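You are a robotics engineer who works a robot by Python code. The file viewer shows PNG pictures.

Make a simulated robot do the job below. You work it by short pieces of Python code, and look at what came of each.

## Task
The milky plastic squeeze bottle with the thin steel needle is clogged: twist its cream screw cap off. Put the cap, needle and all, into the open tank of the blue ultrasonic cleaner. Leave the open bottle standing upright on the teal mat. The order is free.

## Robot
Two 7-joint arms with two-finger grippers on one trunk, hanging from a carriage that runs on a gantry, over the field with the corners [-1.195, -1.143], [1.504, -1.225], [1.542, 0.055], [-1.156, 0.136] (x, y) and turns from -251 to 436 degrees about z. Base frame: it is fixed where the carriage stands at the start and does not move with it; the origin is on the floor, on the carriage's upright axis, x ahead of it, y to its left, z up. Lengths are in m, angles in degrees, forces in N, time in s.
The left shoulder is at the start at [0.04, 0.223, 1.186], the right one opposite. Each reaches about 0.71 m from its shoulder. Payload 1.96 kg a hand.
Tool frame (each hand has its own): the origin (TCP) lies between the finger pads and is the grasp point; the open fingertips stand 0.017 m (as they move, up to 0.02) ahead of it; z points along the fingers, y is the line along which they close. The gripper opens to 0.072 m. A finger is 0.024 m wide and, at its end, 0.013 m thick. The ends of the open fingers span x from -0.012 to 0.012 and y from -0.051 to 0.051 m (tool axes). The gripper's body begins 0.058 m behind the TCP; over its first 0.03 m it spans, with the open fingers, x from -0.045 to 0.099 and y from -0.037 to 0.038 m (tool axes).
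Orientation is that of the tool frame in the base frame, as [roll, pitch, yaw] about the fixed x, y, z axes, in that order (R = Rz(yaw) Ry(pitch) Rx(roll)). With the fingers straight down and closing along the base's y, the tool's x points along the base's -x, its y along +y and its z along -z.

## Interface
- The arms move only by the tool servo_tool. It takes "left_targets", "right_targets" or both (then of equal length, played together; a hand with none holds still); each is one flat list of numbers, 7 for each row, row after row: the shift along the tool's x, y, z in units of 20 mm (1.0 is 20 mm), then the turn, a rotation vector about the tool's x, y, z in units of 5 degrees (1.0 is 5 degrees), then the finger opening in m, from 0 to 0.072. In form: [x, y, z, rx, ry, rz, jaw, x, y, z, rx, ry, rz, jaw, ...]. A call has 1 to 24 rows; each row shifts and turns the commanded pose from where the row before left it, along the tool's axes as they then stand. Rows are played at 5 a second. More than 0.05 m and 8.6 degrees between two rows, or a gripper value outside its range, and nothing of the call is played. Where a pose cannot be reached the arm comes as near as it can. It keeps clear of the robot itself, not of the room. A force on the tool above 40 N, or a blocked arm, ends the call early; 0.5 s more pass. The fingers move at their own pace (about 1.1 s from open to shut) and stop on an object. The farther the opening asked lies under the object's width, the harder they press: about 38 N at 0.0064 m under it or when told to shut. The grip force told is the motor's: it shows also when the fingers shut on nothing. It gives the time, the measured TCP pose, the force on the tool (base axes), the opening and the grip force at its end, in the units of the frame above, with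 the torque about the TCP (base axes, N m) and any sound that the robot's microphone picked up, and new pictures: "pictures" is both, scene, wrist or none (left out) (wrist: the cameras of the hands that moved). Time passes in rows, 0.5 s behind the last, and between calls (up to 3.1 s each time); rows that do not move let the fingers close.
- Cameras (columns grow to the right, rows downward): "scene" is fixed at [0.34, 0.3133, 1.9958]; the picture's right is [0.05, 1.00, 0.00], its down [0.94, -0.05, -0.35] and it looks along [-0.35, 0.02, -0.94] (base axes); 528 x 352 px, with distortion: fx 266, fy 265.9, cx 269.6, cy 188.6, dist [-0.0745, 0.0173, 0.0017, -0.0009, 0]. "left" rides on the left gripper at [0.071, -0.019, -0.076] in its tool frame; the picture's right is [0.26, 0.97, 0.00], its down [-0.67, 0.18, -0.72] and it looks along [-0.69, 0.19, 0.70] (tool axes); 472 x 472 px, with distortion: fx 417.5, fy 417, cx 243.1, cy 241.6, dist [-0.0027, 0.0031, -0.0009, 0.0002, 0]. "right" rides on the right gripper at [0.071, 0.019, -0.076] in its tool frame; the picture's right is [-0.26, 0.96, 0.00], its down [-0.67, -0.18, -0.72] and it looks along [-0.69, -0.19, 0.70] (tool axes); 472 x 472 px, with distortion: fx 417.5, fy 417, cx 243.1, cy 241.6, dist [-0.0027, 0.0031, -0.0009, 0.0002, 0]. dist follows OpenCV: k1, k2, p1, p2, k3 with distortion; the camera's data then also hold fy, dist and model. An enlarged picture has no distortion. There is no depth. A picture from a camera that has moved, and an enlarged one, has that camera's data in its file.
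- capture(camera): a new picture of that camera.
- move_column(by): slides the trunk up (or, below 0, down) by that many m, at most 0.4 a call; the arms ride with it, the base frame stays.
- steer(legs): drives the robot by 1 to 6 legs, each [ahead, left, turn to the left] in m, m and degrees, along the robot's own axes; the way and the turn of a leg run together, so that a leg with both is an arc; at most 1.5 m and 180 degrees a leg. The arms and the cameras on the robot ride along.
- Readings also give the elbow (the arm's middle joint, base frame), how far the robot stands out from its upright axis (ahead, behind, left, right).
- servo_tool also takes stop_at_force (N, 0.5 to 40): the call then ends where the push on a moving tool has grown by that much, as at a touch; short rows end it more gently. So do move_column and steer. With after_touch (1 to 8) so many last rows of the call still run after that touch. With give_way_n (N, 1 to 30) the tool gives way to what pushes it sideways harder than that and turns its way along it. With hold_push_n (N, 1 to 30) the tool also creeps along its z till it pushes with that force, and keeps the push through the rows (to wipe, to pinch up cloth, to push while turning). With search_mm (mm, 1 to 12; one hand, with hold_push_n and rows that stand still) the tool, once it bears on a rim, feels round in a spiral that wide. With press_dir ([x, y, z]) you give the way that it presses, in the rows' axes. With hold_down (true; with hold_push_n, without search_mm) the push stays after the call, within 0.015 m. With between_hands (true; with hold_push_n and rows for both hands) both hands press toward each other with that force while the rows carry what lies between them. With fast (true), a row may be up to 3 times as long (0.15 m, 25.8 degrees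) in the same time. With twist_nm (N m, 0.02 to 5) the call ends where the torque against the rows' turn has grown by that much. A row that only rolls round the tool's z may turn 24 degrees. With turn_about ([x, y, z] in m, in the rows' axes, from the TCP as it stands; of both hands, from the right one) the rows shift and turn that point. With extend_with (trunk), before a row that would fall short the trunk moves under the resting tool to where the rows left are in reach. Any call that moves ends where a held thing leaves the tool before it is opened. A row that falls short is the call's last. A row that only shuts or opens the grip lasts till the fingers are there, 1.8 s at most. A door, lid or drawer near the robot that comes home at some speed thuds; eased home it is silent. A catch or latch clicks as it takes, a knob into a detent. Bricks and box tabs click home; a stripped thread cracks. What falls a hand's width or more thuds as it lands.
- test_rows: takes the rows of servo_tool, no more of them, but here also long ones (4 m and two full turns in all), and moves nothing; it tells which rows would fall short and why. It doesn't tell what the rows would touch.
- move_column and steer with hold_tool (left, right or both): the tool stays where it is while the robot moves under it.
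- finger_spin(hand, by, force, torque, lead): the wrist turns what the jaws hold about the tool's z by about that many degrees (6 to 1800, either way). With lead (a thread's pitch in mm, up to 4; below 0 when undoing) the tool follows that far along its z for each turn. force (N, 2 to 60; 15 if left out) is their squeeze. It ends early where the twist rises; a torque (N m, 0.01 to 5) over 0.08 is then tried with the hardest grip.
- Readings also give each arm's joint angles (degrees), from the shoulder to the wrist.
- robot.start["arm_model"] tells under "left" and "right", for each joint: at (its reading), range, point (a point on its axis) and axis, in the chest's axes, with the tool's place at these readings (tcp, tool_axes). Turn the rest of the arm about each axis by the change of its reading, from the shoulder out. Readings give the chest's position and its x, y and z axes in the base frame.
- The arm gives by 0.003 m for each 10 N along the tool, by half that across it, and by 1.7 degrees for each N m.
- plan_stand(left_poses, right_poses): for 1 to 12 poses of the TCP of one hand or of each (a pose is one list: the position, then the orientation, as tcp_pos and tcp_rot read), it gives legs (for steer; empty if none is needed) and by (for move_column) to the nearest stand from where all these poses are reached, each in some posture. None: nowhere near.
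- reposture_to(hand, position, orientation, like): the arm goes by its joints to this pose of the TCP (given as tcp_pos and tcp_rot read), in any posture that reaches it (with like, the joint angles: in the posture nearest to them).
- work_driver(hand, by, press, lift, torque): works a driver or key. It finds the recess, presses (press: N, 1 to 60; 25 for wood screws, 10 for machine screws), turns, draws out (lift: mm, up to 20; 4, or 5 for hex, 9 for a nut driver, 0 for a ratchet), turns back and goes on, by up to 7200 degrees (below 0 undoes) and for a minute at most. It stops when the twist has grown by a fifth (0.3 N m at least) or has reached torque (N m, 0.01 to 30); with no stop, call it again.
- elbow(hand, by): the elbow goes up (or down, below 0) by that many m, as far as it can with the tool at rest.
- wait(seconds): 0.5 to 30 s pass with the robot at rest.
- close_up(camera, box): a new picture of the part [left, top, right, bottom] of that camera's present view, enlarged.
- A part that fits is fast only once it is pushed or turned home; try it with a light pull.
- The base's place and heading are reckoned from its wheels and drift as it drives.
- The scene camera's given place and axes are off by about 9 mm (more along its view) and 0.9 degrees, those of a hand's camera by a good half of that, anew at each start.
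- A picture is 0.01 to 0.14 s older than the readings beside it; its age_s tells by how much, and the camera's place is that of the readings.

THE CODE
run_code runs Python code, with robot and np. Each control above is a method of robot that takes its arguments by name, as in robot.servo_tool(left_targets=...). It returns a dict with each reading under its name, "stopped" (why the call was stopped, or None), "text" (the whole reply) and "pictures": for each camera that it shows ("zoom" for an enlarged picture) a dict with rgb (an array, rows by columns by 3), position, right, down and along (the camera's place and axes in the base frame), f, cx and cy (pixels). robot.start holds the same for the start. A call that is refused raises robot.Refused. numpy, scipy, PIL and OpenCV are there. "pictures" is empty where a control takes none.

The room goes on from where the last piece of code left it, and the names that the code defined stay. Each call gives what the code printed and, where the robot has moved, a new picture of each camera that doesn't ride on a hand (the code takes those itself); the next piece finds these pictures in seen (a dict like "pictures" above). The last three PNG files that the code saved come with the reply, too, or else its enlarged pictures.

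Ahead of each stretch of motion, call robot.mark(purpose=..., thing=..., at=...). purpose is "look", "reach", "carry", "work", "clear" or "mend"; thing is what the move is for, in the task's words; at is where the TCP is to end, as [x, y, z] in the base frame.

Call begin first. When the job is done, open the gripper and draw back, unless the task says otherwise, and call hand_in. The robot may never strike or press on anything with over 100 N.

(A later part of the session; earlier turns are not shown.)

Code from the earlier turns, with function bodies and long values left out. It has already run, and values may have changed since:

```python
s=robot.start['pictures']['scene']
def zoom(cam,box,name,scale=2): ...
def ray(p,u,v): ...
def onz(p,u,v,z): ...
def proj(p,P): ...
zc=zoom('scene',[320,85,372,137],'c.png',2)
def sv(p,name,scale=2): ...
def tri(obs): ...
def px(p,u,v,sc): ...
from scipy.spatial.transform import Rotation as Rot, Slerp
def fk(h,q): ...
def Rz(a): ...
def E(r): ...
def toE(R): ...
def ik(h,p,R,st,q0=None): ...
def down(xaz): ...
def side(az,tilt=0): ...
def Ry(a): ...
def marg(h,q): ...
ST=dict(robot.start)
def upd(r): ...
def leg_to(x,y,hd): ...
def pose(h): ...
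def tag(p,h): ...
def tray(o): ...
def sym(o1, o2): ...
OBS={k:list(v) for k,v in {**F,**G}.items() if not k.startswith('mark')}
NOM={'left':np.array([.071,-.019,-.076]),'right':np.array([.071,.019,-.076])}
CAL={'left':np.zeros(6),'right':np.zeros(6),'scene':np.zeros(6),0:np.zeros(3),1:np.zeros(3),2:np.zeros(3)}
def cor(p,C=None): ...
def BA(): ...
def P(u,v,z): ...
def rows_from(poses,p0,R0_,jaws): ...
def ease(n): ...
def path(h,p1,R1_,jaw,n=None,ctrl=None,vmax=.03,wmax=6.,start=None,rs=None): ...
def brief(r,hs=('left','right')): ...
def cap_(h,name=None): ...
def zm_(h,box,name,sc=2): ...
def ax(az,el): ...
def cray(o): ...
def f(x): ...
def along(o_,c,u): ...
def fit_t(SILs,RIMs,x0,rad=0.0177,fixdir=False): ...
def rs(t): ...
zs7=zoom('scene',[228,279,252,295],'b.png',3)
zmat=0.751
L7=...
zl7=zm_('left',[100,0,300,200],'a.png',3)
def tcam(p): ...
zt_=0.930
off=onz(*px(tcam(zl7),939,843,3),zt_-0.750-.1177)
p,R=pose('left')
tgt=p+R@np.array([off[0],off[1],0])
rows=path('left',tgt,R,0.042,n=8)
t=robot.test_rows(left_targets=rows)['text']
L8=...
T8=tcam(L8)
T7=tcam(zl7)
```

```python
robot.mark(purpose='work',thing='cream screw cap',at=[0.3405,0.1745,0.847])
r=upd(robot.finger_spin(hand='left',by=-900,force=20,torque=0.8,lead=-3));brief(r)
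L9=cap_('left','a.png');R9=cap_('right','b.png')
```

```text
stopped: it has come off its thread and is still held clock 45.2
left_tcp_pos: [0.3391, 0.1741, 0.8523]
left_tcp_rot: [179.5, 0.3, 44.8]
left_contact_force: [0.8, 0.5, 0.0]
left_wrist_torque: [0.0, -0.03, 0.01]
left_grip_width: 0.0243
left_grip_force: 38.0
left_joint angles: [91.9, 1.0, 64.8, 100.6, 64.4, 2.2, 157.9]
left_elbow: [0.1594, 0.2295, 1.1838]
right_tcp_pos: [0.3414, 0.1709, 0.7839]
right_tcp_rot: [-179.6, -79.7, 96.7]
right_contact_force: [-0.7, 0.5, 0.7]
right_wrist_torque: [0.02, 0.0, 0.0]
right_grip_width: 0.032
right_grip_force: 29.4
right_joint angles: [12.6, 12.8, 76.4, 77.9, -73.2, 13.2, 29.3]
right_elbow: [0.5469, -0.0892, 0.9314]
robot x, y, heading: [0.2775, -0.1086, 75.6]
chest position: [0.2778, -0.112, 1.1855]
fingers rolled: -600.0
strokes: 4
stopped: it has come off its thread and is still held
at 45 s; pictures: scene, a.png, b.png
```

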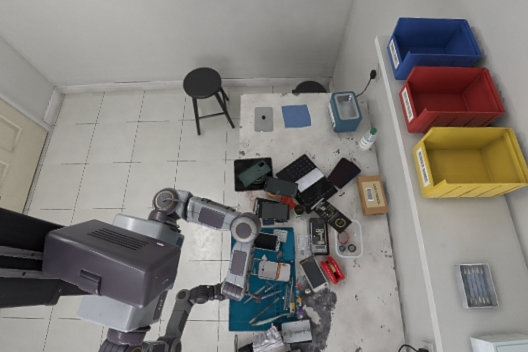

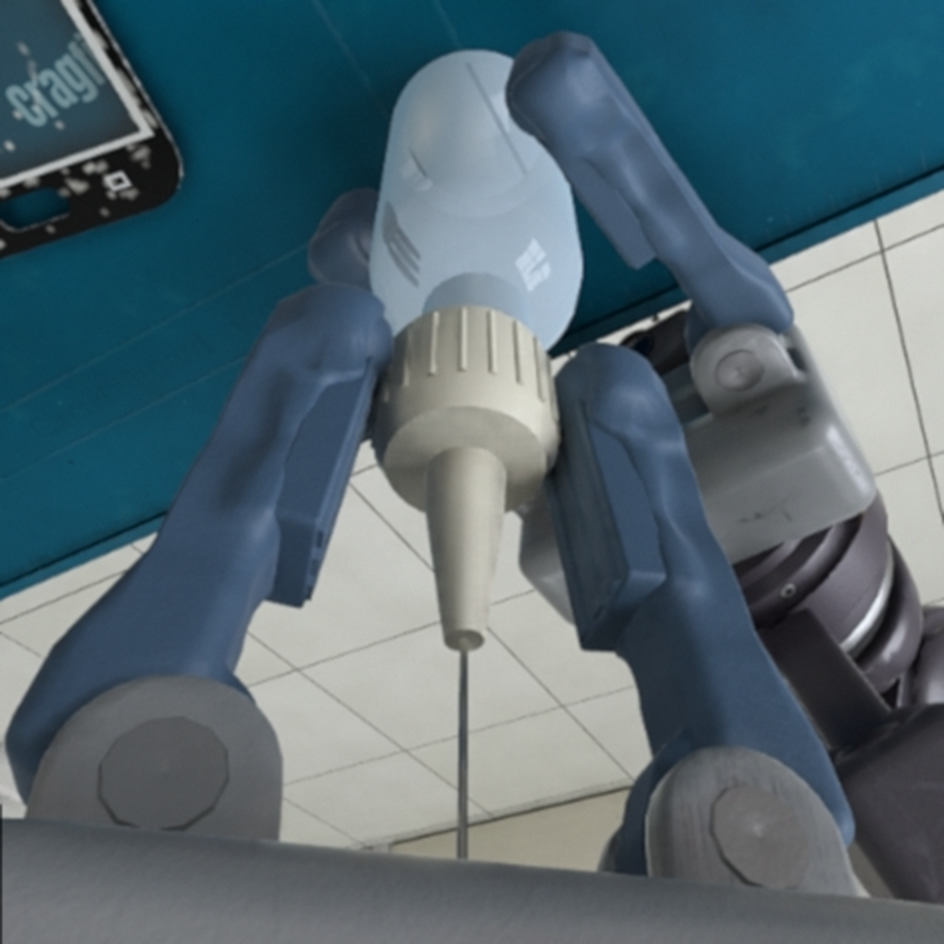

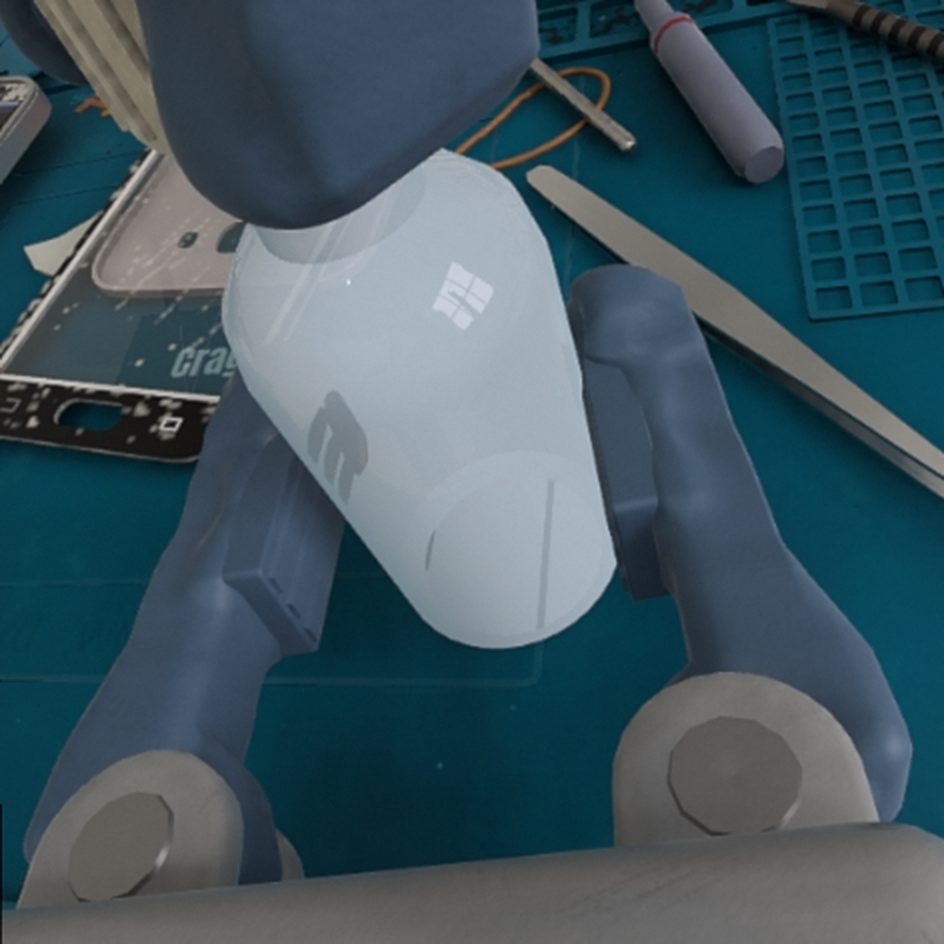

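```python
Z=cor(zc)
for b,t in(((368,658),(425,512)),((655,625),(750,478))):
    B=onz(*px(Z,*b,2),0.752);print(B,along(px(zc,*t,2),B,np.array([0,0,1.])))
for H in(0.86,0.88):
    T=np.array([onz(*px(Z,*q,2),H) for q in((403,160),(590,140),(673,428),(470,450))]);print(H,T,T.mean(0),np.linalg.norm(T-np.roll(T,1,0),axis=1))
    print(np.array([onz(*px(Z,*q,2),H) for q in((335,120),(635,85),(750,478),(425,512))]))
    print('floor',along(px(zc,562,232,2),T[1],np.array([0,0,1.])))
S=cor(s)
print('table back corner',onz(*px(Z,779,112,2),0.748),'wall floor corner',onz(*px(S,1000,262,3),0.0),onz(*px(S,700,270,3),0.0))
for z in(1.2,1.3,1.4,1.5): print(z,onz(*px(S,1130,108,3),z),onz(*px(S,1325,1050,3),z),onz(*px(S,1520,600,3),z))
print('green bottle',onz(*px(S,1093,437,3),0.748),onz(*px(S,1121,392,3),0.92))
zz=zoom('scene',[300,10,480,160],'a.png',3)
```

```text
[-0.4302  0.6858  0.752 ] (np.float64(0.10470596058611154), np.float64(0.0008345570444854831))
[-0.4395  0.8076  0.752 ] (np.float64(0.10826930861028762), np.float64(0.005196485036363947))
0.86 [[-0.5951  0.698   0.86  ]
 [-0.6007  0.7749  0.86  ]
 [-0.4614  0.786   0.86  ]
 [-0.4557  0.7054  0.86  ]] [-0.5282  0.7411  0.86  ] [0.1396 0.077  0.1397 0.0808]
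[[-0.6165  0.6732  0.86  ]
 [-0.627   0.7974  0.86  ]
 [-0.4369  0.8121  0.86  ]
 [-0.4284  0.684   0.86  ]]
floor (np.float64(-0.05500915763149215), np.float64(0.0037733707330524645))
0.88 [[-0.579   0.6913  0.88  ]
 [-0.5844  0.7667  0.88  ]
 [-0.4476  0.7777  0.88  ]
 [-0.442   0.6985  0.88  ]] [-0.5132  0.7335  0.88  ] [0.1372 0.0757 0.1373 0.0794]
[[-0.6     0.6668  0.88  ]
 [-0.6103  0.7888  0.88  ]
 [-0.4234  0.8033  0.88  ]
 [-0.4151  0.6774  0.88  ]]
floor (np.float64(-0.05405441222133813), np.float64(0.0037078796667772648))
table back corner [-0.7022  0.9066  0.748 ] wall floor corner [-1.3985  0.9694  0.    ] [-1.4167  0.0187  0.    ]
1.2 [-0.6375  0.8029  1.2   ] [0.5352 0.7629 1.2   ] [0.1178 1.1013 1.2   ]
1.3 [-0.5177  0.7418  1.3   ] [0.5107 0.7068 1.3   ] [0.1447 1.0035 1.3   ]
1.4 [-0.3978  0.6807  1.4   ] [0.4862 0.6506 1.4   ] [0.1716 0.9057 1.4   ]
1.5 [-0.2779  0.6197  1.5   ] [0.4617 0.5945 1.5   ] [0.1984 0.8079 1.5   ]
green bottle [-0.3502  0.8375  0.748 ] [-0.3366  0.8258  0.92  ]
at 45 s; pictures: a.png
```

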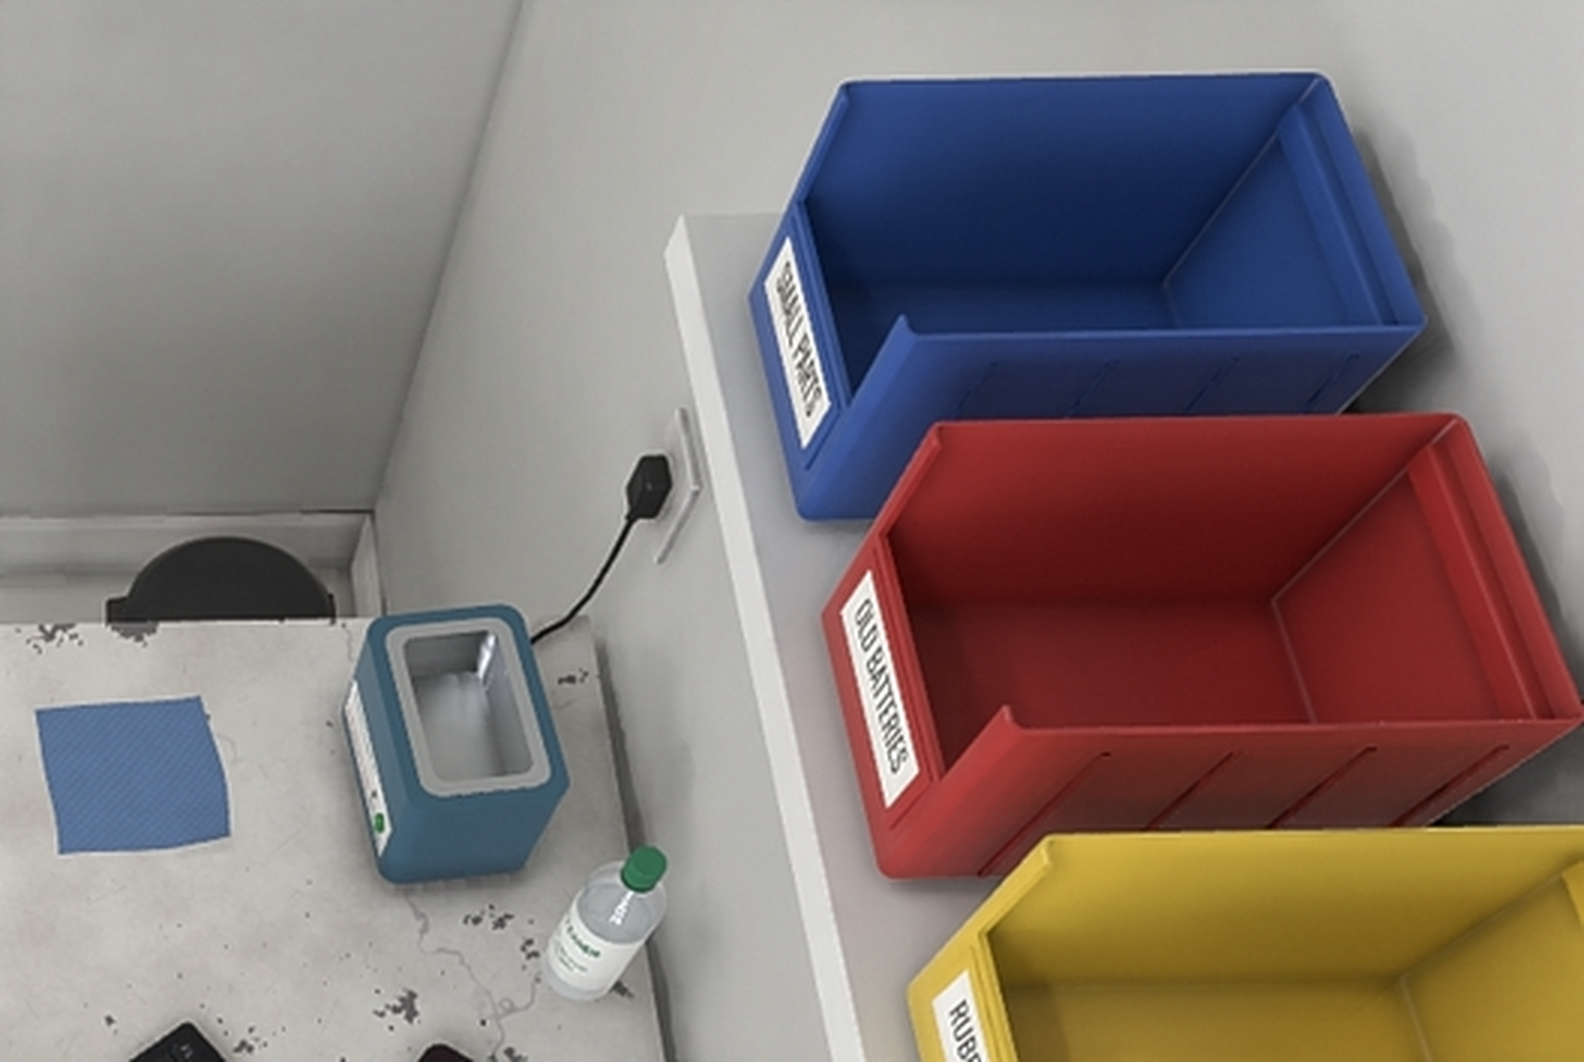

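```python
tc=np.array([-0.53,0.741,0.858])
qnow=np.array(ST['left_joint angles'])
out=[]
for az in(4,184):
  Rt=side(az,35);pt=tc+ax(np.radians(az),0)*0.03+[0,0,-0.005]
  for hd in (15,45,75,105):
    for cx in ((-0.95,-0.8,-0.65,-0.5) if az==4 else (-0.55,-0.4,-0.25,-0.1)):
      for cz in (1.186,1.08):
        st=(cx,0.09,hd,cz)
        for q0 in(qnow,[40,30,70,60,60,10,30],[90,20,0,60,0,0,0]):
            q1,e1,pts=ik('left',pt,Rt,st,q0)
            if e1<0.05:
                q2,e2,_=ik('left',pt+[0,0,.08],Rt,st,q1)
                if e2<.05: out.append((min(marg('left',q1),marg('left',q2)),az,st,q1.round(),pts[3].round(2)))
out.sort(key=lambda t:-t[0]);seen_=set()
for o in out:
    k=(o[1],o[2])
    if k not in seen_: seen_.add(k);print(round(o[0]),*o[1:])
```

```text
59 184 (-0.25, 0.09, 15, 1.08) [ 96.  64. -64.  67.  -5. -36. -82.] [-0.24  0.58  1.08]
59 184 (-0.4, 0.09, 15, 1.08) [ 98.  42. -62.  77.  -6. -46. -71.] [-0.3   0.55  1.09]
56 184 (-0.4, 0.09, 15, 1.186) [ 73.  47. -43.  58. -12. -48. -55.] [-0.33  0.55  1.12]
56 4 (-0.65, 0.09, 45, 1.08) [ 90.  54.  59.  58.   6. -36.  85.] [-0.8   0.54  1.07]
49 4 (-0.8, 0.09, 15, 1.08) [107.  82.  42.  69.   5. -25.  88.] [-0.83  0.58  1.08]
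48 4 (-0.5, 0.09, 45, 1.08) [103.  75.  44.  67.   6. -46.  75.] [-0.74  0.51  1.08]
47 184 (-0.25, 0.09, 45, 1.08) [  96.   31.  -34.   53.   37.  -49. -106.] [-0.33  0.53  1.08]
46 184 (-0.55, 0.09, 15, 1.08) [100.  35. -37.  62.  38. -65. -91.] [-0.41  0.53  1.09]
46 4 (-0.8, 0.09, 15, 1.186) [ 47.  69.  93.  48.  -5. -30.  84.] [-0.79  0.56  1.11]
43 4 (-0.5, 0.09, 45, 1.186) [ 61.  63.  70.  45. -12. -51.  79.] [-0.7   0.52  1.11]
42 184 (-0.25, 0.09, 15, 1.186) [ 46.  66. -21.  44. -11. -41. -65.] [-0.28  0.56  1.1 ]
42 4 (-0.65, 0.09, 15, 1.186) [ 31.  85.  78.  59. -42. -29. 102.] [-0.72  0.57  1.14]
42 184 (-0.55, 0.09, 15, 1.186) [ 75.  38. -39.  44. -14. -70. -44.] [-0.44  0.53  1.12]
34 4 (-0.65, 0.09, 15, 1.08) [ 89. 110.  69.  82.  18. -33.  69.] [-0.8   0.54  1.07]
33 4 (-0.5, 0.09, 15, 1.186) [110. 113.  14.  55. -25. -54.  79.] [-0.66  0.53  1.13]
32 184 (-0.1, 0.09, 45, 1.08) [ 84.  52. -43.  34.  12. -50. -99.] [-0.28  0.53  1.04]
31 184 (-0.4, 0.09, 45, 1.08) [ 93.  12. -42.  51.  21. -69. -84.] [-0.4   0.51  1.07]
29 184 (-0.25, 0.09, 45, 1.186) [ 69.  34. -37.  31.   7. -60. -75.] [-0.36  0.52  1.09]
25 4 (-0.65, 0.09, 45, 1.186) [ 65.  39.  75.  27.   1. -46.  77.] [-0.74  0.52  1.09]
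19 4 (-0.5, 0.09, 15, 1.08) [ 99. 125.  73.  70.  49. -47.  37.] [-0.7   0.5   1.05]
at 45 s; pictures: none, as the robot has not moved
```

```python
p,R=pose('left')
w1=np.array([0.16,0.27,0.98])
rows=path('left',w1,R,0.020,n=16,ctrl=[p+[0,0,0.04],p+[0,0,0.08],p+[-0.02,0.01,0.125]])
t=robot.test_rows(left_targets=rows)['text'];print(t)
print(np.cumsum(np.array(rows).reshape(-1,7)[:5,:3],0)*20)
if t.startswith('every'):
    robot.mark(purpose='carry',thing='cream screw cap',at=[float(v) for v in w1])
    r=upd(robot.servo_tool(left_targets=rows));brief(r)
    L10=cap_('left','a.png');R10=cap_('right','b.png')
```

```text
every row is in reach
[[ -0.0324   0.047   -5.8991]
 [ -0.0889   0.0617 -13.4464]
 [ -0.2075  -0.0783 -22.4183]
 [ -0.4628  -0.6124 -32.5832]
 [ -0.975   -1.9297 -43.6849]]
stopped: None clock 48.9
left_tcp_pos: [0.1599, 0.2721, 0.9785]
left_tcp_rot: [179.4, 0.3, 44.7]
left_contact_force: [-0.1, 0.5, 1.0]
left_wrist_torque: [-0.02, 0.01, 0.0]
left_grip_width: 0.0243
left_grip_force: 14.3
left_joint angles: [120.1, 41.9, 58.1, 118.7, 69.8, -14.8, 132.4]
left_elbow: [-0.0317, 0.2047, 1.2776]
right_tcp_pos: [0.3417, 0.1708, 0.7839]
right_tcp_rot: [-179.6, -79.7, 96.9]
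right_contact_force: [-0.5, -0.6, -1.0]
right_wrist_torque: [0.0, 0.02, 0.02]
right_grip_width: 0.032
right_grip_force: 28.0
right_joint angles: [12.5, 12.7, 76.4, 77.7, -73.2, 13.1, 29.5]
right_elbow: [0.5469, -0.0892, 0.9314]
left joints allow a turn about the tool's z of: [310.0, -40.0]
robot x, y, heading: [0.2775, -0.1086, 75.6]
chest position: [0.2785, -0.1121, 1.1856]
at 49 s; pictures: scene, a.png, b.png
```

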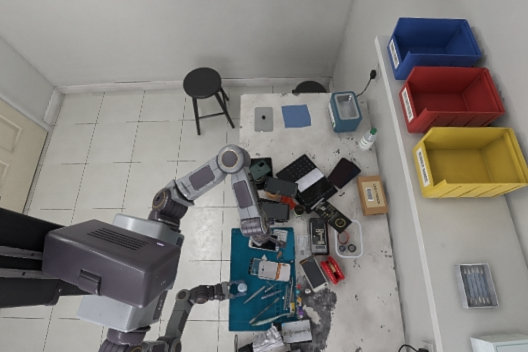

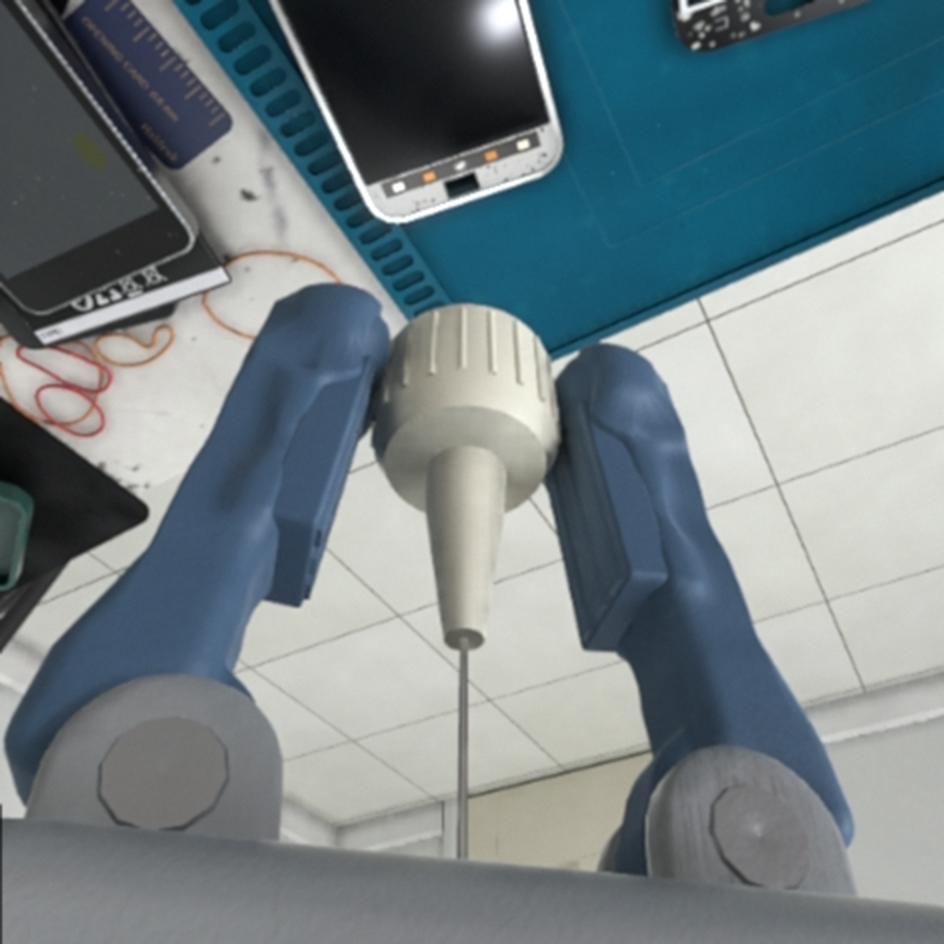

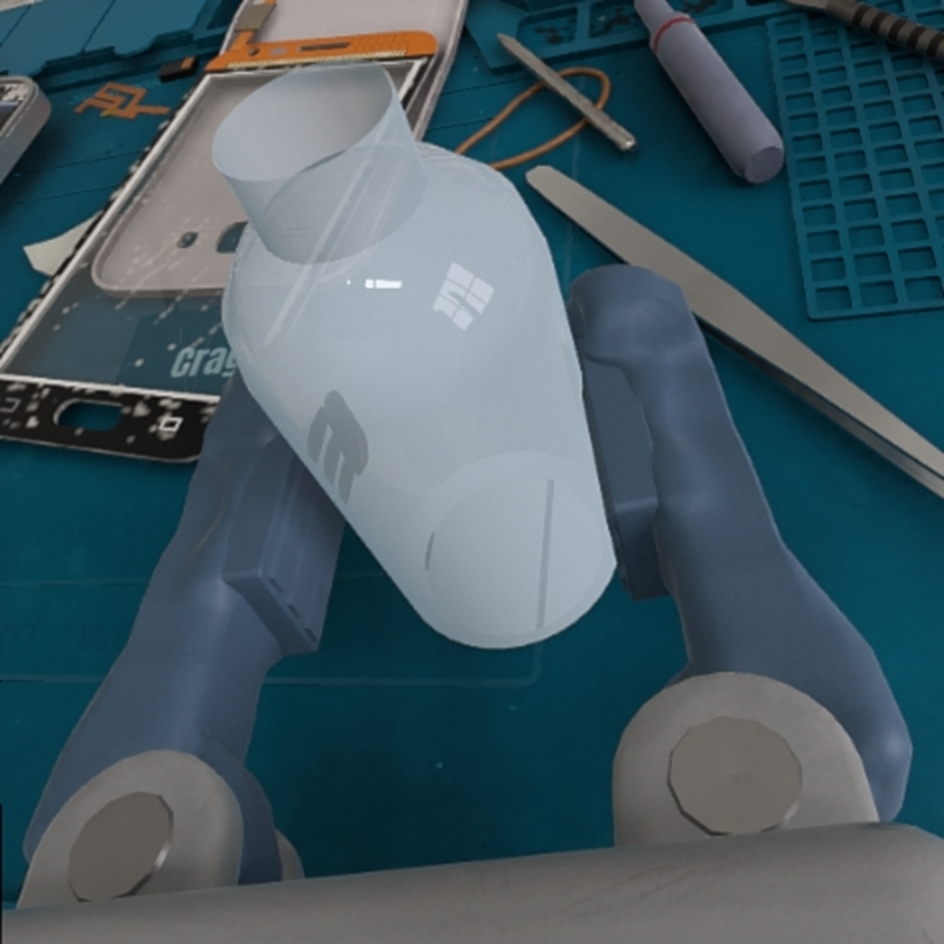

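```python
p,R=pose('right')
hz=R[:,2].copy();hz[2]=0;hz/=np.linalg.norm(hz)
w2=p-hz*0.08+[0.01,0,0.14]
rows=[0,0,0,0,0,0,0.062]+path('right',w2,side(97,35),0.062,n=12,ctrl=[p-hz*0.07+[0,0,0.012]],rs=lambda t:t*t)
t=robot.test_rows(right_targets=rows)['text'];print(t)
if t.startswith('every'):
    robot.mark(purpose='clear',thing='squeeze bottle',at=[float(v) for v in w2])
    r=upd(robot.servo_tool(right_targets=rows));brief(r,('right',))
    R11=cap_('right','a.png');L11=cap_('left','c.png');zs11=zoom('scene',[185,250,285,320],'b.png',2)
```

```text
right hand would fall short: row 12, 13 (row 12: the arm would meet the robot's body; short by 0.004 m and 1.0 degrees; another posture of the arm reaches the last pose; with extend_with the robot looks for a place from which the rows are in reach)
at 49 s; pictures: scene
```

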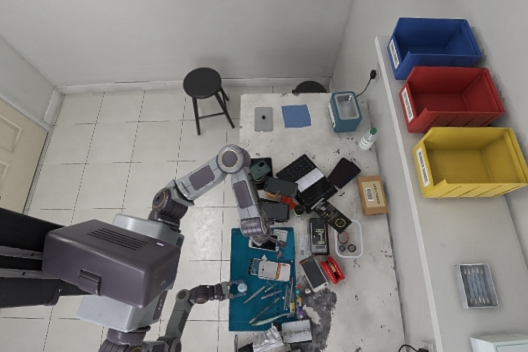

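```python
w2=p-hz*0.07+[0.05,0,0.13]
rows=[0,0,0,0,0,0,0.062]+path('right',w2,side(97,20),0.062,n=12,ctrl=[p-hz*0.06+[0,0,0.008],p-hz*0.075+[0,0,0.05]],rs=lambda t:t*t)
t=robot.test_rows(right_targets=rows)['text'];print(t)
if t.startswith('every'):
    robot.mark(purpose='clear',thing='squeeze bottle',at=[float(v) for v in w2])
    r=upd(robot.servo_tool(right_targets=rows));brief(r,('right',))
    R11=cap_('right','a.png');L11=cap_('left','c.png');zs11=zoom('scene',[185,250,285,320],'b.png',2)
```

```text
every row is in reach
stopped: None clock 52.7
right_tcp_pos: [0.402, 0.1011, 0.914]
right_tcp_rot: [-179.7, -69.9, 96.8]
right_contact_force: [-0.3, 0.1, 1.1]
right_wrist_torque: [-0.03, 0.0, 0.02]
right_grip_width: 0.0614
right_grip_force: 0.1
right_joint angles: [-7.2, 35.5, 92.0, 138.1, -70.8, 19.0, -14.5]
right_elbow: [0.6245, -0.1884, 0.9591]
right joints allow a turn about the tool's z of: [180.0, -160.0]
robot x, y, heading: [0.2775, -0.1086, 75.6]
chest position: [0.2784, -0.112, 1.1854]
at 53 s; pictures: scene, a.png, c.png, b.png
```

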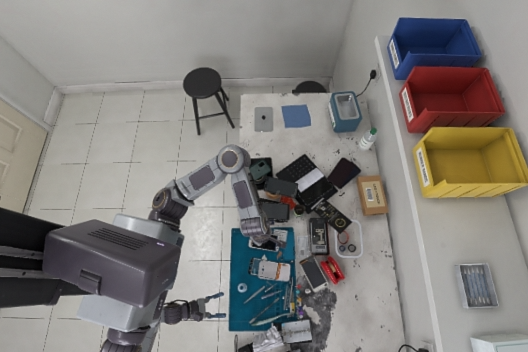

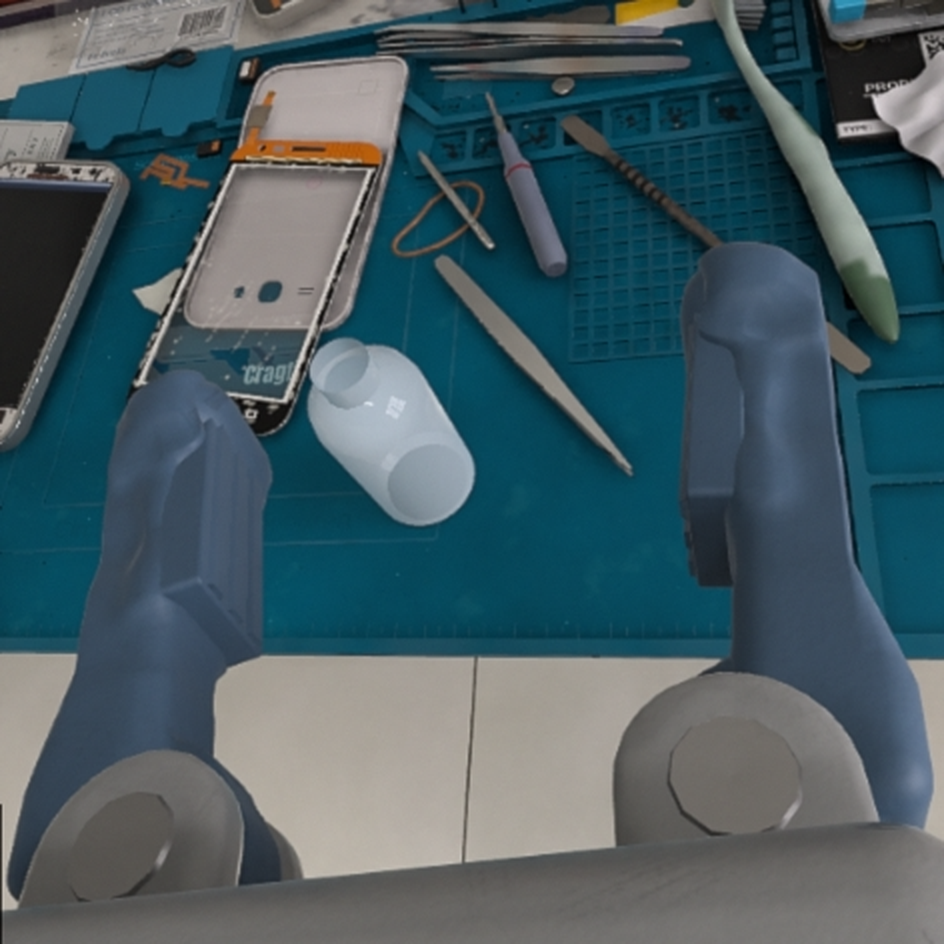

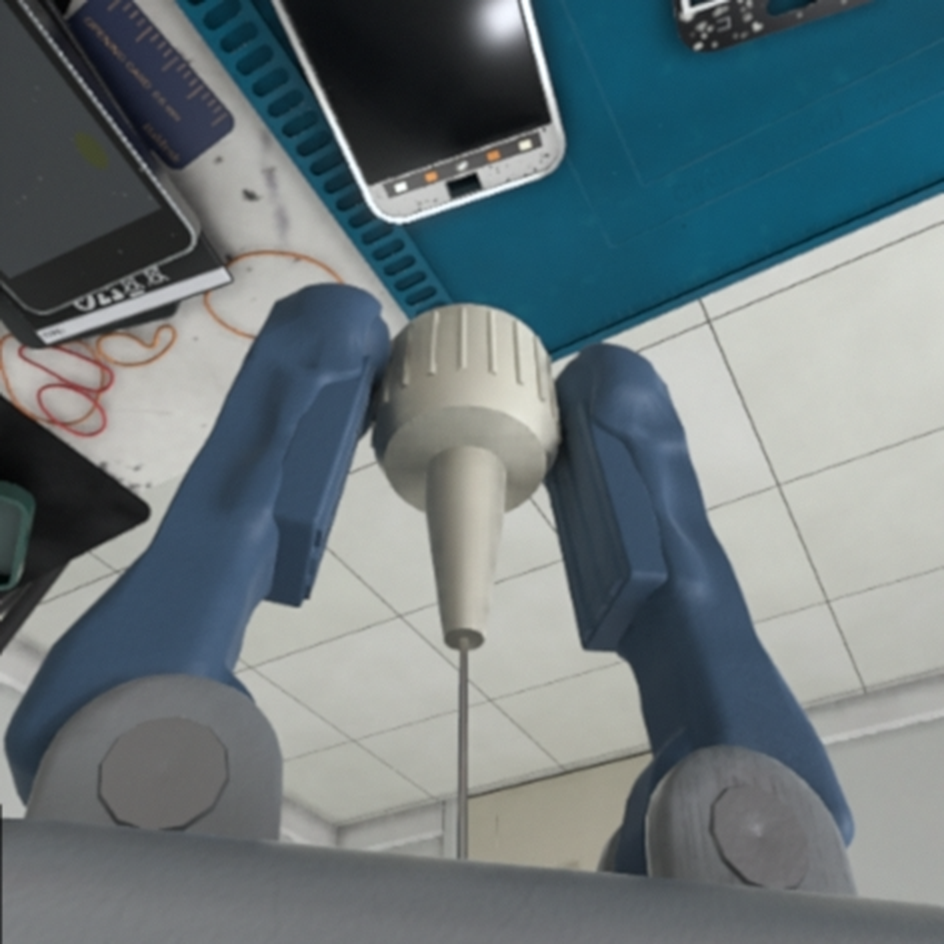

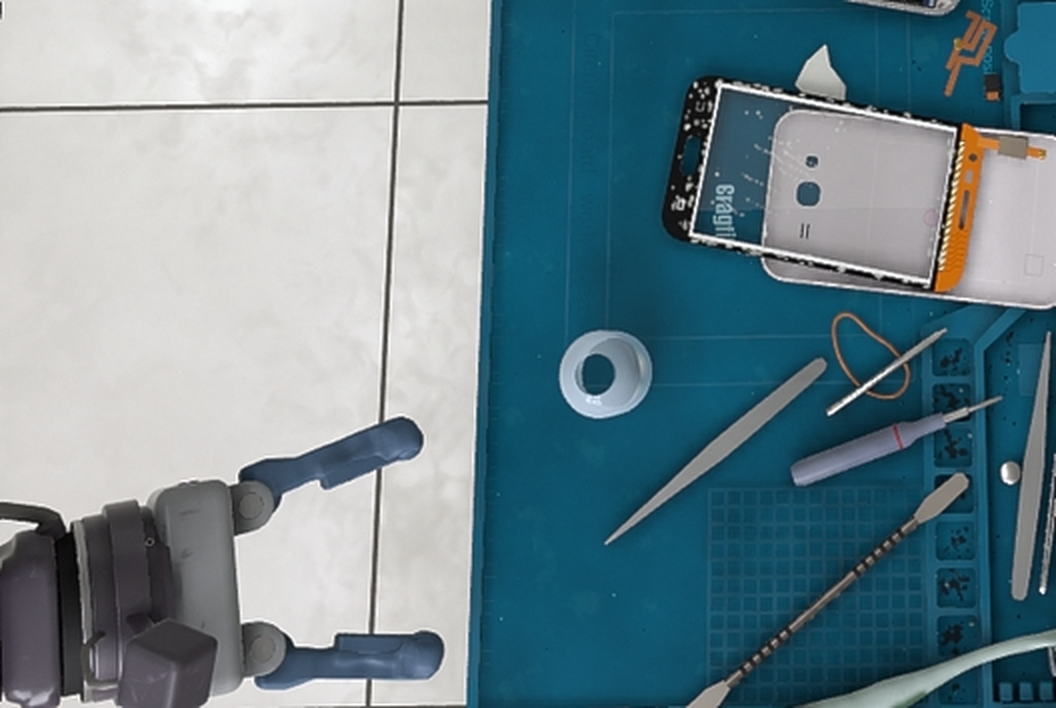

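```python
Rt=side(4,35);pt=tc+ax(np.radians(4),0)*0.03+[0,0,-0.005]
st=(-0.68,0.08,25,1.186)
for pp,RR in((pt,Rt),(pt+[-.05,0,.1],side(4,50))):
    q,e,pts=ik('left',pp,RR,st,ST['left_joint angles']);print(q.round(),e,pts[3])
lg=leg_to(*st[:3]);print(lg)
robot.mark(purpose='carry',thing='cream screw cap',at=[-0.46,0.41,0.98])
r=upd(robot.steer(legs=[lg]));brief(r);STAND=2
L12=cap_('left','a.png');R12=cap_('right','b.png');zs12=zoom('scene',[245,60,375,150],'c.png',3)
```

```text
[ 60.  70.  66.  51. -21. -34.  93.] 0.00026936042812336137 [-0.7542  0.5516  1.1191]
[110.  88.  57.  71.  43. -27.  62.] 3.550491393202018e-05 [-0.8151  0.5491  1.1828]
[-0.48202379485196206, 0.8856742241955395, -50.599999999999994]
stopped: None clock 58.0
left_tcp_pos: [-0.4232, 0.4071, 0.9773]
left_tcp_rot: [179.4, 0.1, -7.1]
left_contact_force: [0.0, 0.2, -0.8]
left_wrist_torque: [0.0, -0.01, -0.01]
left_grip_width: 0.0243
left_grip_force: 14.4
left_joint angles: [120.2, 41.9, 58.2, 118.7, 69.9, -14.9, 132.5]
left_elbow: [-0.5932, 0.5169, 1.2795]
right_tcp_pos: [-0.4084, 0.1111, 0.915]
right_tcp_rot: [-179.5, -69.9, 44.9]
right_contact_force: [-0.7, -0.1, -0.1]
right_wrist_torque: [0.0, 0.02, 0.0]
right_grip_width: 0.0614
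right_grip_force: 0.0
right_joint angles: [-7.1, 35.5, 91.9, 138.0, -70.7, 18.9, -14.3]
right_elbow: [-0.4994, -0.2406, 0.958]
robot x, y, heading: [-0.6502, 0.0734, 23.5]
chest position: [-0.6522, 0.078, 1.1861]
cut short: leg 1
at 58 s; pictures: scene, a.png, b.png, c.png
```

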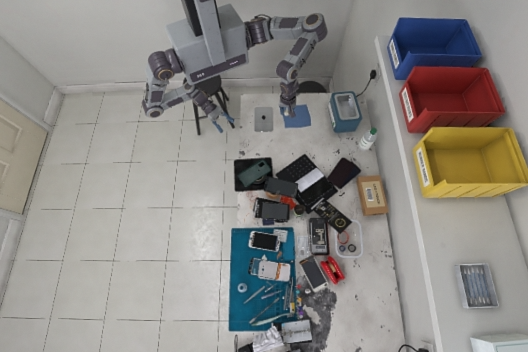

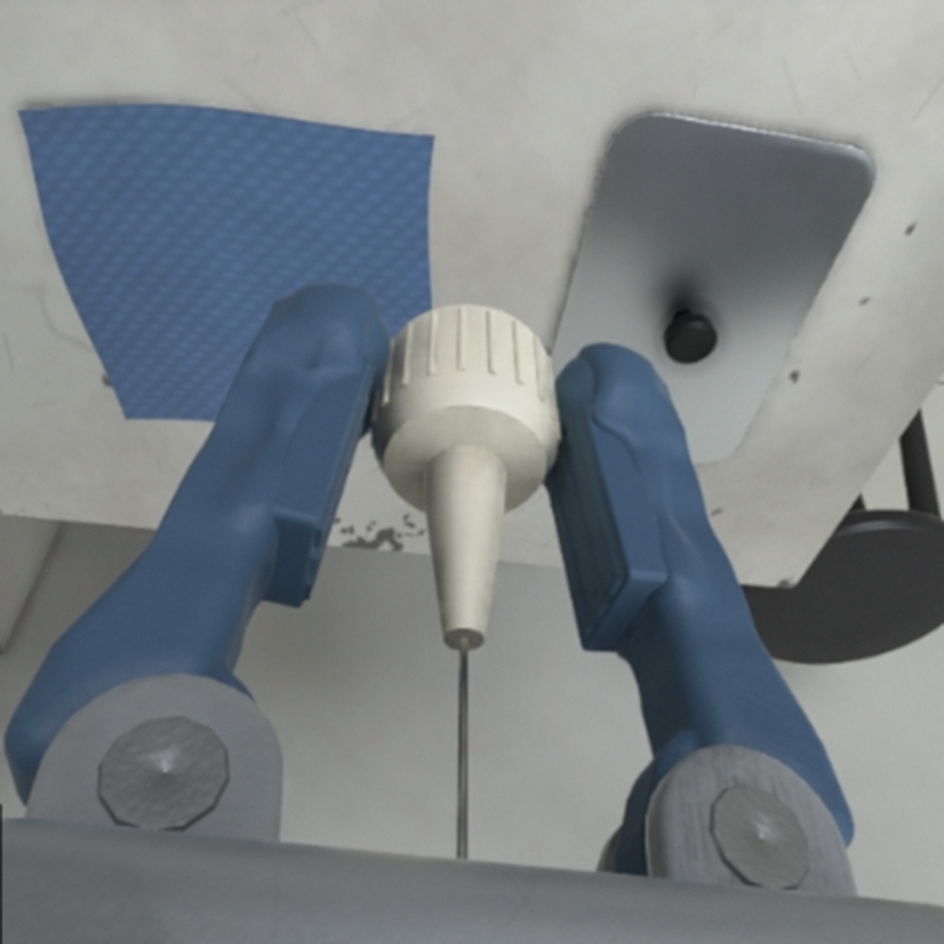

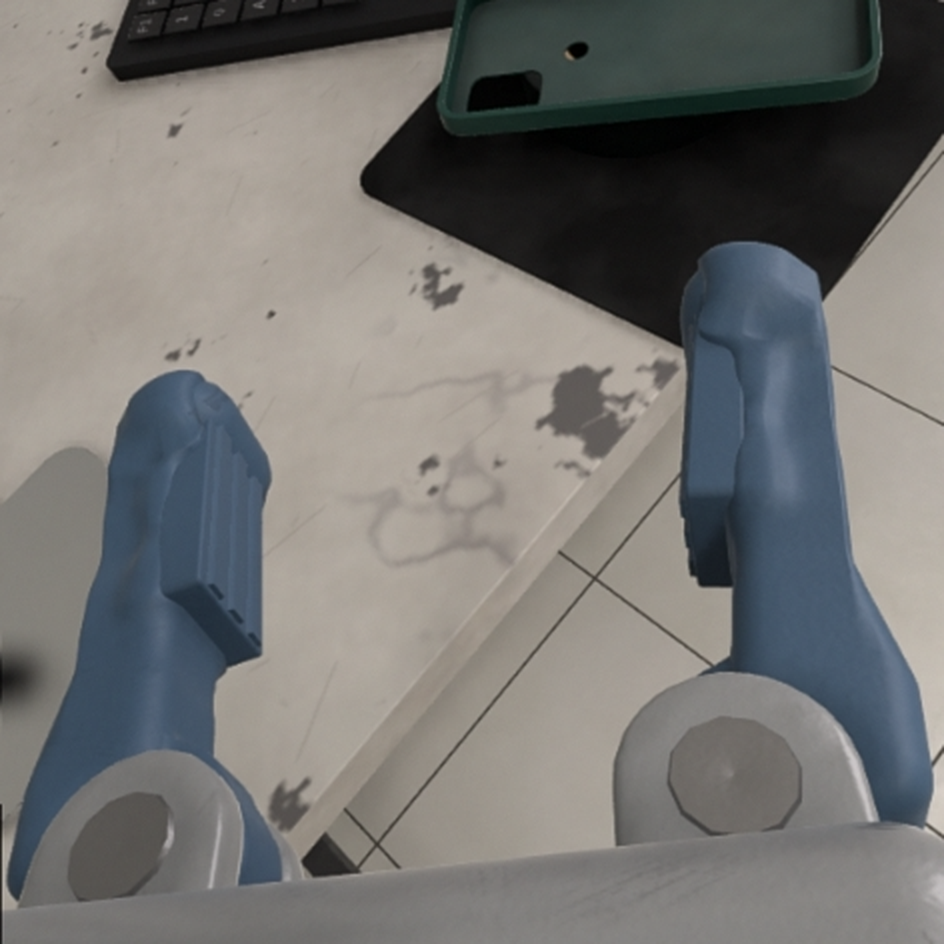

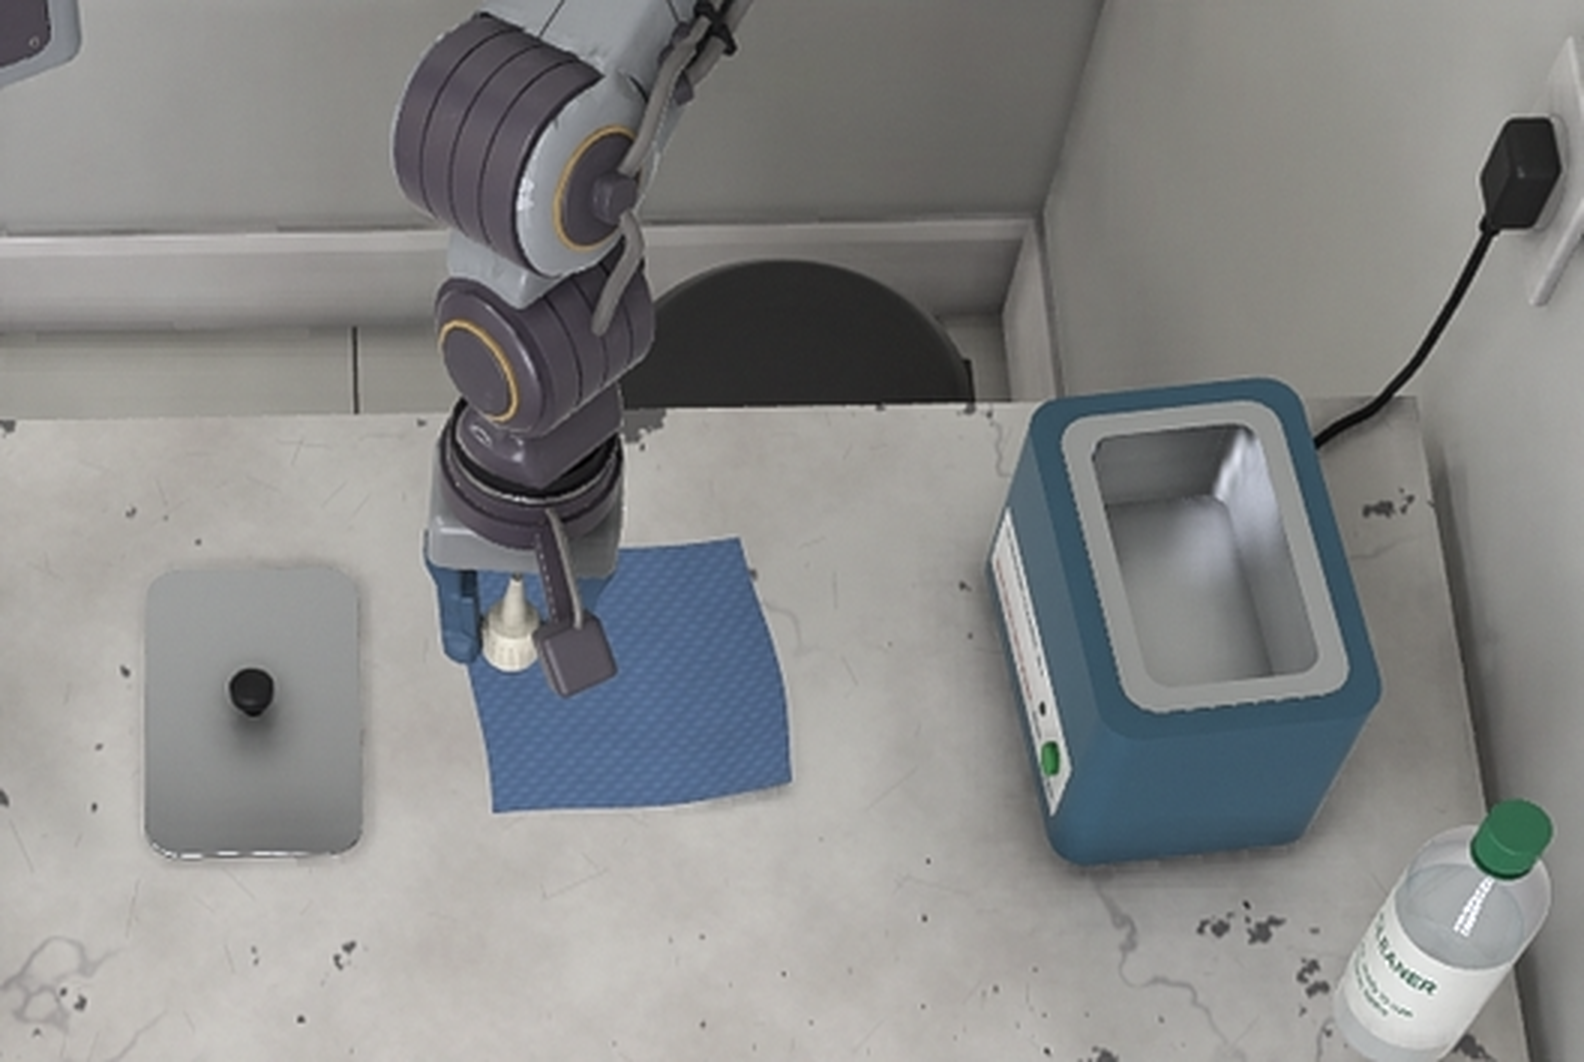

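```python
OBS['cl1']=[px(L12,19,111,2),px(zs12,791,781,3)]
OBS['cl2']=[px(L12,434,136,2),px(zs12,494,812,3)]
OBS['cl3']=[px(L12,126,418,2),px(zs12,738,538,3)]
OBS['t1']=[px(L12,910,230,2),px(zs12,94,807,3)]
OBS['t2']=[px(L12,795,376,2),px(zs12,125,671,3)]
OBS['t3']=[px(R12,271,314,2),px(zs12,301,1019,3)]
OBS['t4']=[px(R12,429,464,2),px(zs12,81,1001,3)]
PT=BA()
def to2(P_):
    b=CAL[2];return Rz(np.degrees(b[2])).T@(np.array(P_)-[b[0],b[1],0])
Z=cor(zc)
for b,t in(((368,658),(425,512)),((655,625),(750,478))):
    B=onz(*px(Z,*b,2),0.752);print(B,along(px(zc,*t,2),B,np.array([0,0,1.])))
T=np.array([to2(onz(*px(Z,*q,2),0.86)) for q in((403,160),(590,140),(673,428),(470,450))]);tc=T.mean(0)
dl=(T[2]+T[3]-T[0]-T[1]);azt=np.degrees(np.arctan2(dl[1],dl[0]));print(T,tc,azt)
Rt=side(azt,37);ut=ax(np.radians(azt),0)
preT=tc+ut*0.0+[0,0,0.075]
p,R=pose('left')
rows=path('left',preT,Rt,0.020,n=16,ctrl=[[preT[0]-0.01,preT[1]-0.06,0.99]])
fin=rows_from([(tc+ut*0.03+[0,0,-0.008],side(azt,35))],preT,Rt,[.02])
print(robot.test_rows(left_targets=rows+fin)['text'])
```

```text
cost 17.58819287079777 330
left [ 0.0048  0.0014 -0.0018 -0.0052  0.0045  0.004 ]
right [ 0.0001  0.0043 -0.0005 -0.0017  0.0099 -0.0029]
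scene [-0.0055 -0.0069  0.0162 -0.0116 -0.0031  0.0022]
0 [-0.0014  0.0024 -0.0034]
1 [0. 0. 0.]
2 [-0.0019 -0.0001 -0.0034]
[[ 0.0079  0.0296 -0.0182]
 [-0.0078  0.0296 -0.0182]
 [ 0.0081  0.038   0.0105]
 [ 0.0092  0.0258 -0.0481]]
speck [0.4479 0.1856 0.7502] [0.0011 0.0006 0.0019]
tb [0.4958 0.2058 0.7587] [0.0011 0.0005 0.0019]
spud [0.4868 0.1994 0.7548] [0.0011 0.0005 0.0019]
sdtip [0.3574 0.3501 0.7572] [0.0011 0.0007 0.0025]
ball [0.3913 0.3513 0.7529] [0.0011 0.0006 0.0024]
rod [0.3624 0.2705 0.7531] [0.0009 0.0005 0.0023]
spud2 [0.3919 0.3309 0.7532] [0.0011 0.0006 0.0024]
speck2 [0.45   0.3511 0.7507] [0.0012 0.0006 0.0024]
w1 [0.4331 0.1724 0.7502] [0.001  0.0006 0.0019]
w2 [0.4402 0.1224 0.7501] [0.001  0.0006 0.002 ]
w3 [0.4523 0.3302 0.7513] [0.0012 0.0006 0.002 ]
w4 [0.375  0.3341 0.7507] [0.0011 0.0006 0.0025]
cyan [0.3672 0.4056 0.8672] [0.0011 0.0007 0.0022]
purp [0.4444 0.4111 0.8931] [0.0012 0.0007 0.0021]
dot [0.444  0.3895 0.7513] [0.0013 0.0007 0.0024]
qual [0.0783 0.6328 0.8038] [0.0014 0.0021 0.0025]
cardc [0.131  0.6232 0.8124] [0.0014 0.0019 0.0024]
tspot [0.5321 0.2137 0.7488] [0.0013 0.0006 0.002 ]
tspot2 [0.5497 0.1893 0.7489] [0.0015 0.0008 0.002 ]
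ntip [0.34   0.174  0.8944] [0.0011 0.0006 0.0026]
pivA [0.3221 0.1186 0.7977] [0.0011 0.0011 0.0045]
pivB [0.3717 0.125  0.7999] [0.0012 0.0008 0.0031]
cl1 [-0.4865  0.5606  0.752 ] [0.0038 0.0035 0.0044]
cl2 [-0.477   0.4145  0.7518] [0.0037 0.0032 0.0055]
cl3 [-0.6299  0.5482  0.7525] [0.0063 0.0041 0.0059]
t1 [-0.493   0.2196  0.7477] [0.0025 0.0033 0.0025]
t2 [-0.5704  0.2368  0.7483] [0.003  0.0035 0.0028]
t3 [-0.3687  0.3159  0.751 ] [0.0024 0.0029 0.0014]
t4 [-0.3831  0.2114  0.7518] [0.0025 0.0029 0.0017]
[-0.4297  0.685   0.752 ] (np.float64(0.10474468905270055), np.float64(0.0009257029586090654))
[-0.4391  0.8067  0.752 ] (np.float64(0.10830053181637703), np.float64(0.005083989835535959))
[[-0.5948  0.695   0.86  ]
 [-0.6006  0.7718  0.86  ]
 [-0.4617  0.7835  0.86  ]
 [-0.4557  0.703   0.86  ]] [-0.5282  0.7383  0.86  ] 4.053219315499445
every row is in reach
at 58 s; pictures: scene
```

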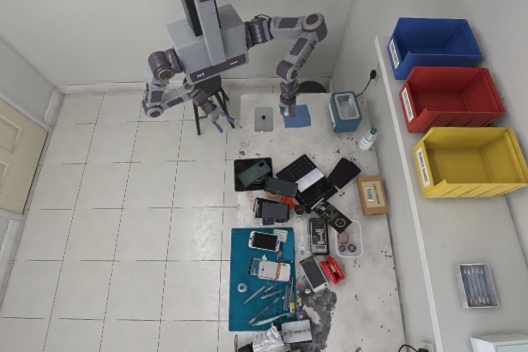

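```python
robot.mark(purpose='carry',thing='cream screw cap',at=[float(v) for v in tc+ut*0.03+[0,0,-0.008]])
r=upd(robot.servo_tool(left_targets=rows));brief(r,('left',));print(preT,toE(Rt))
L13=cap_('left','a.png');zs13=zoom('scene',[305,60,395,140],'b.png',3)
```

```text
stopped: None clock 61.7
left_tcp_pos: [-0.5263, 0.7394, 0.9353]
left_tcp_rot: [-179.8, -52.8, 3.8]
left_contact_force: [0.1, -0.1, -0.1]
left_wrist_torque: [-0.01, -0.03, -0.02]
left_grip_width: 0.0243
left_grip_force: 14.5
left_joint angles: [141.8, 101.1, 27.6, 71.4, 35.7, -30.6, 55.1]
left_elbow: [-0.8093, 0.535, 1.1396]
left joints allow a turn about the tool's z of: [240.0, -130.0]
robot x, y, heading: [-0.6504, 0.0736, 23.5]
chest position: [-0.6522, 0.0779, 1.1861]
[-0.5282  0.7383  0.935 ] [180.     -53.       4.0532]
at 62 s; pictures: scene, a.png, b.png
```

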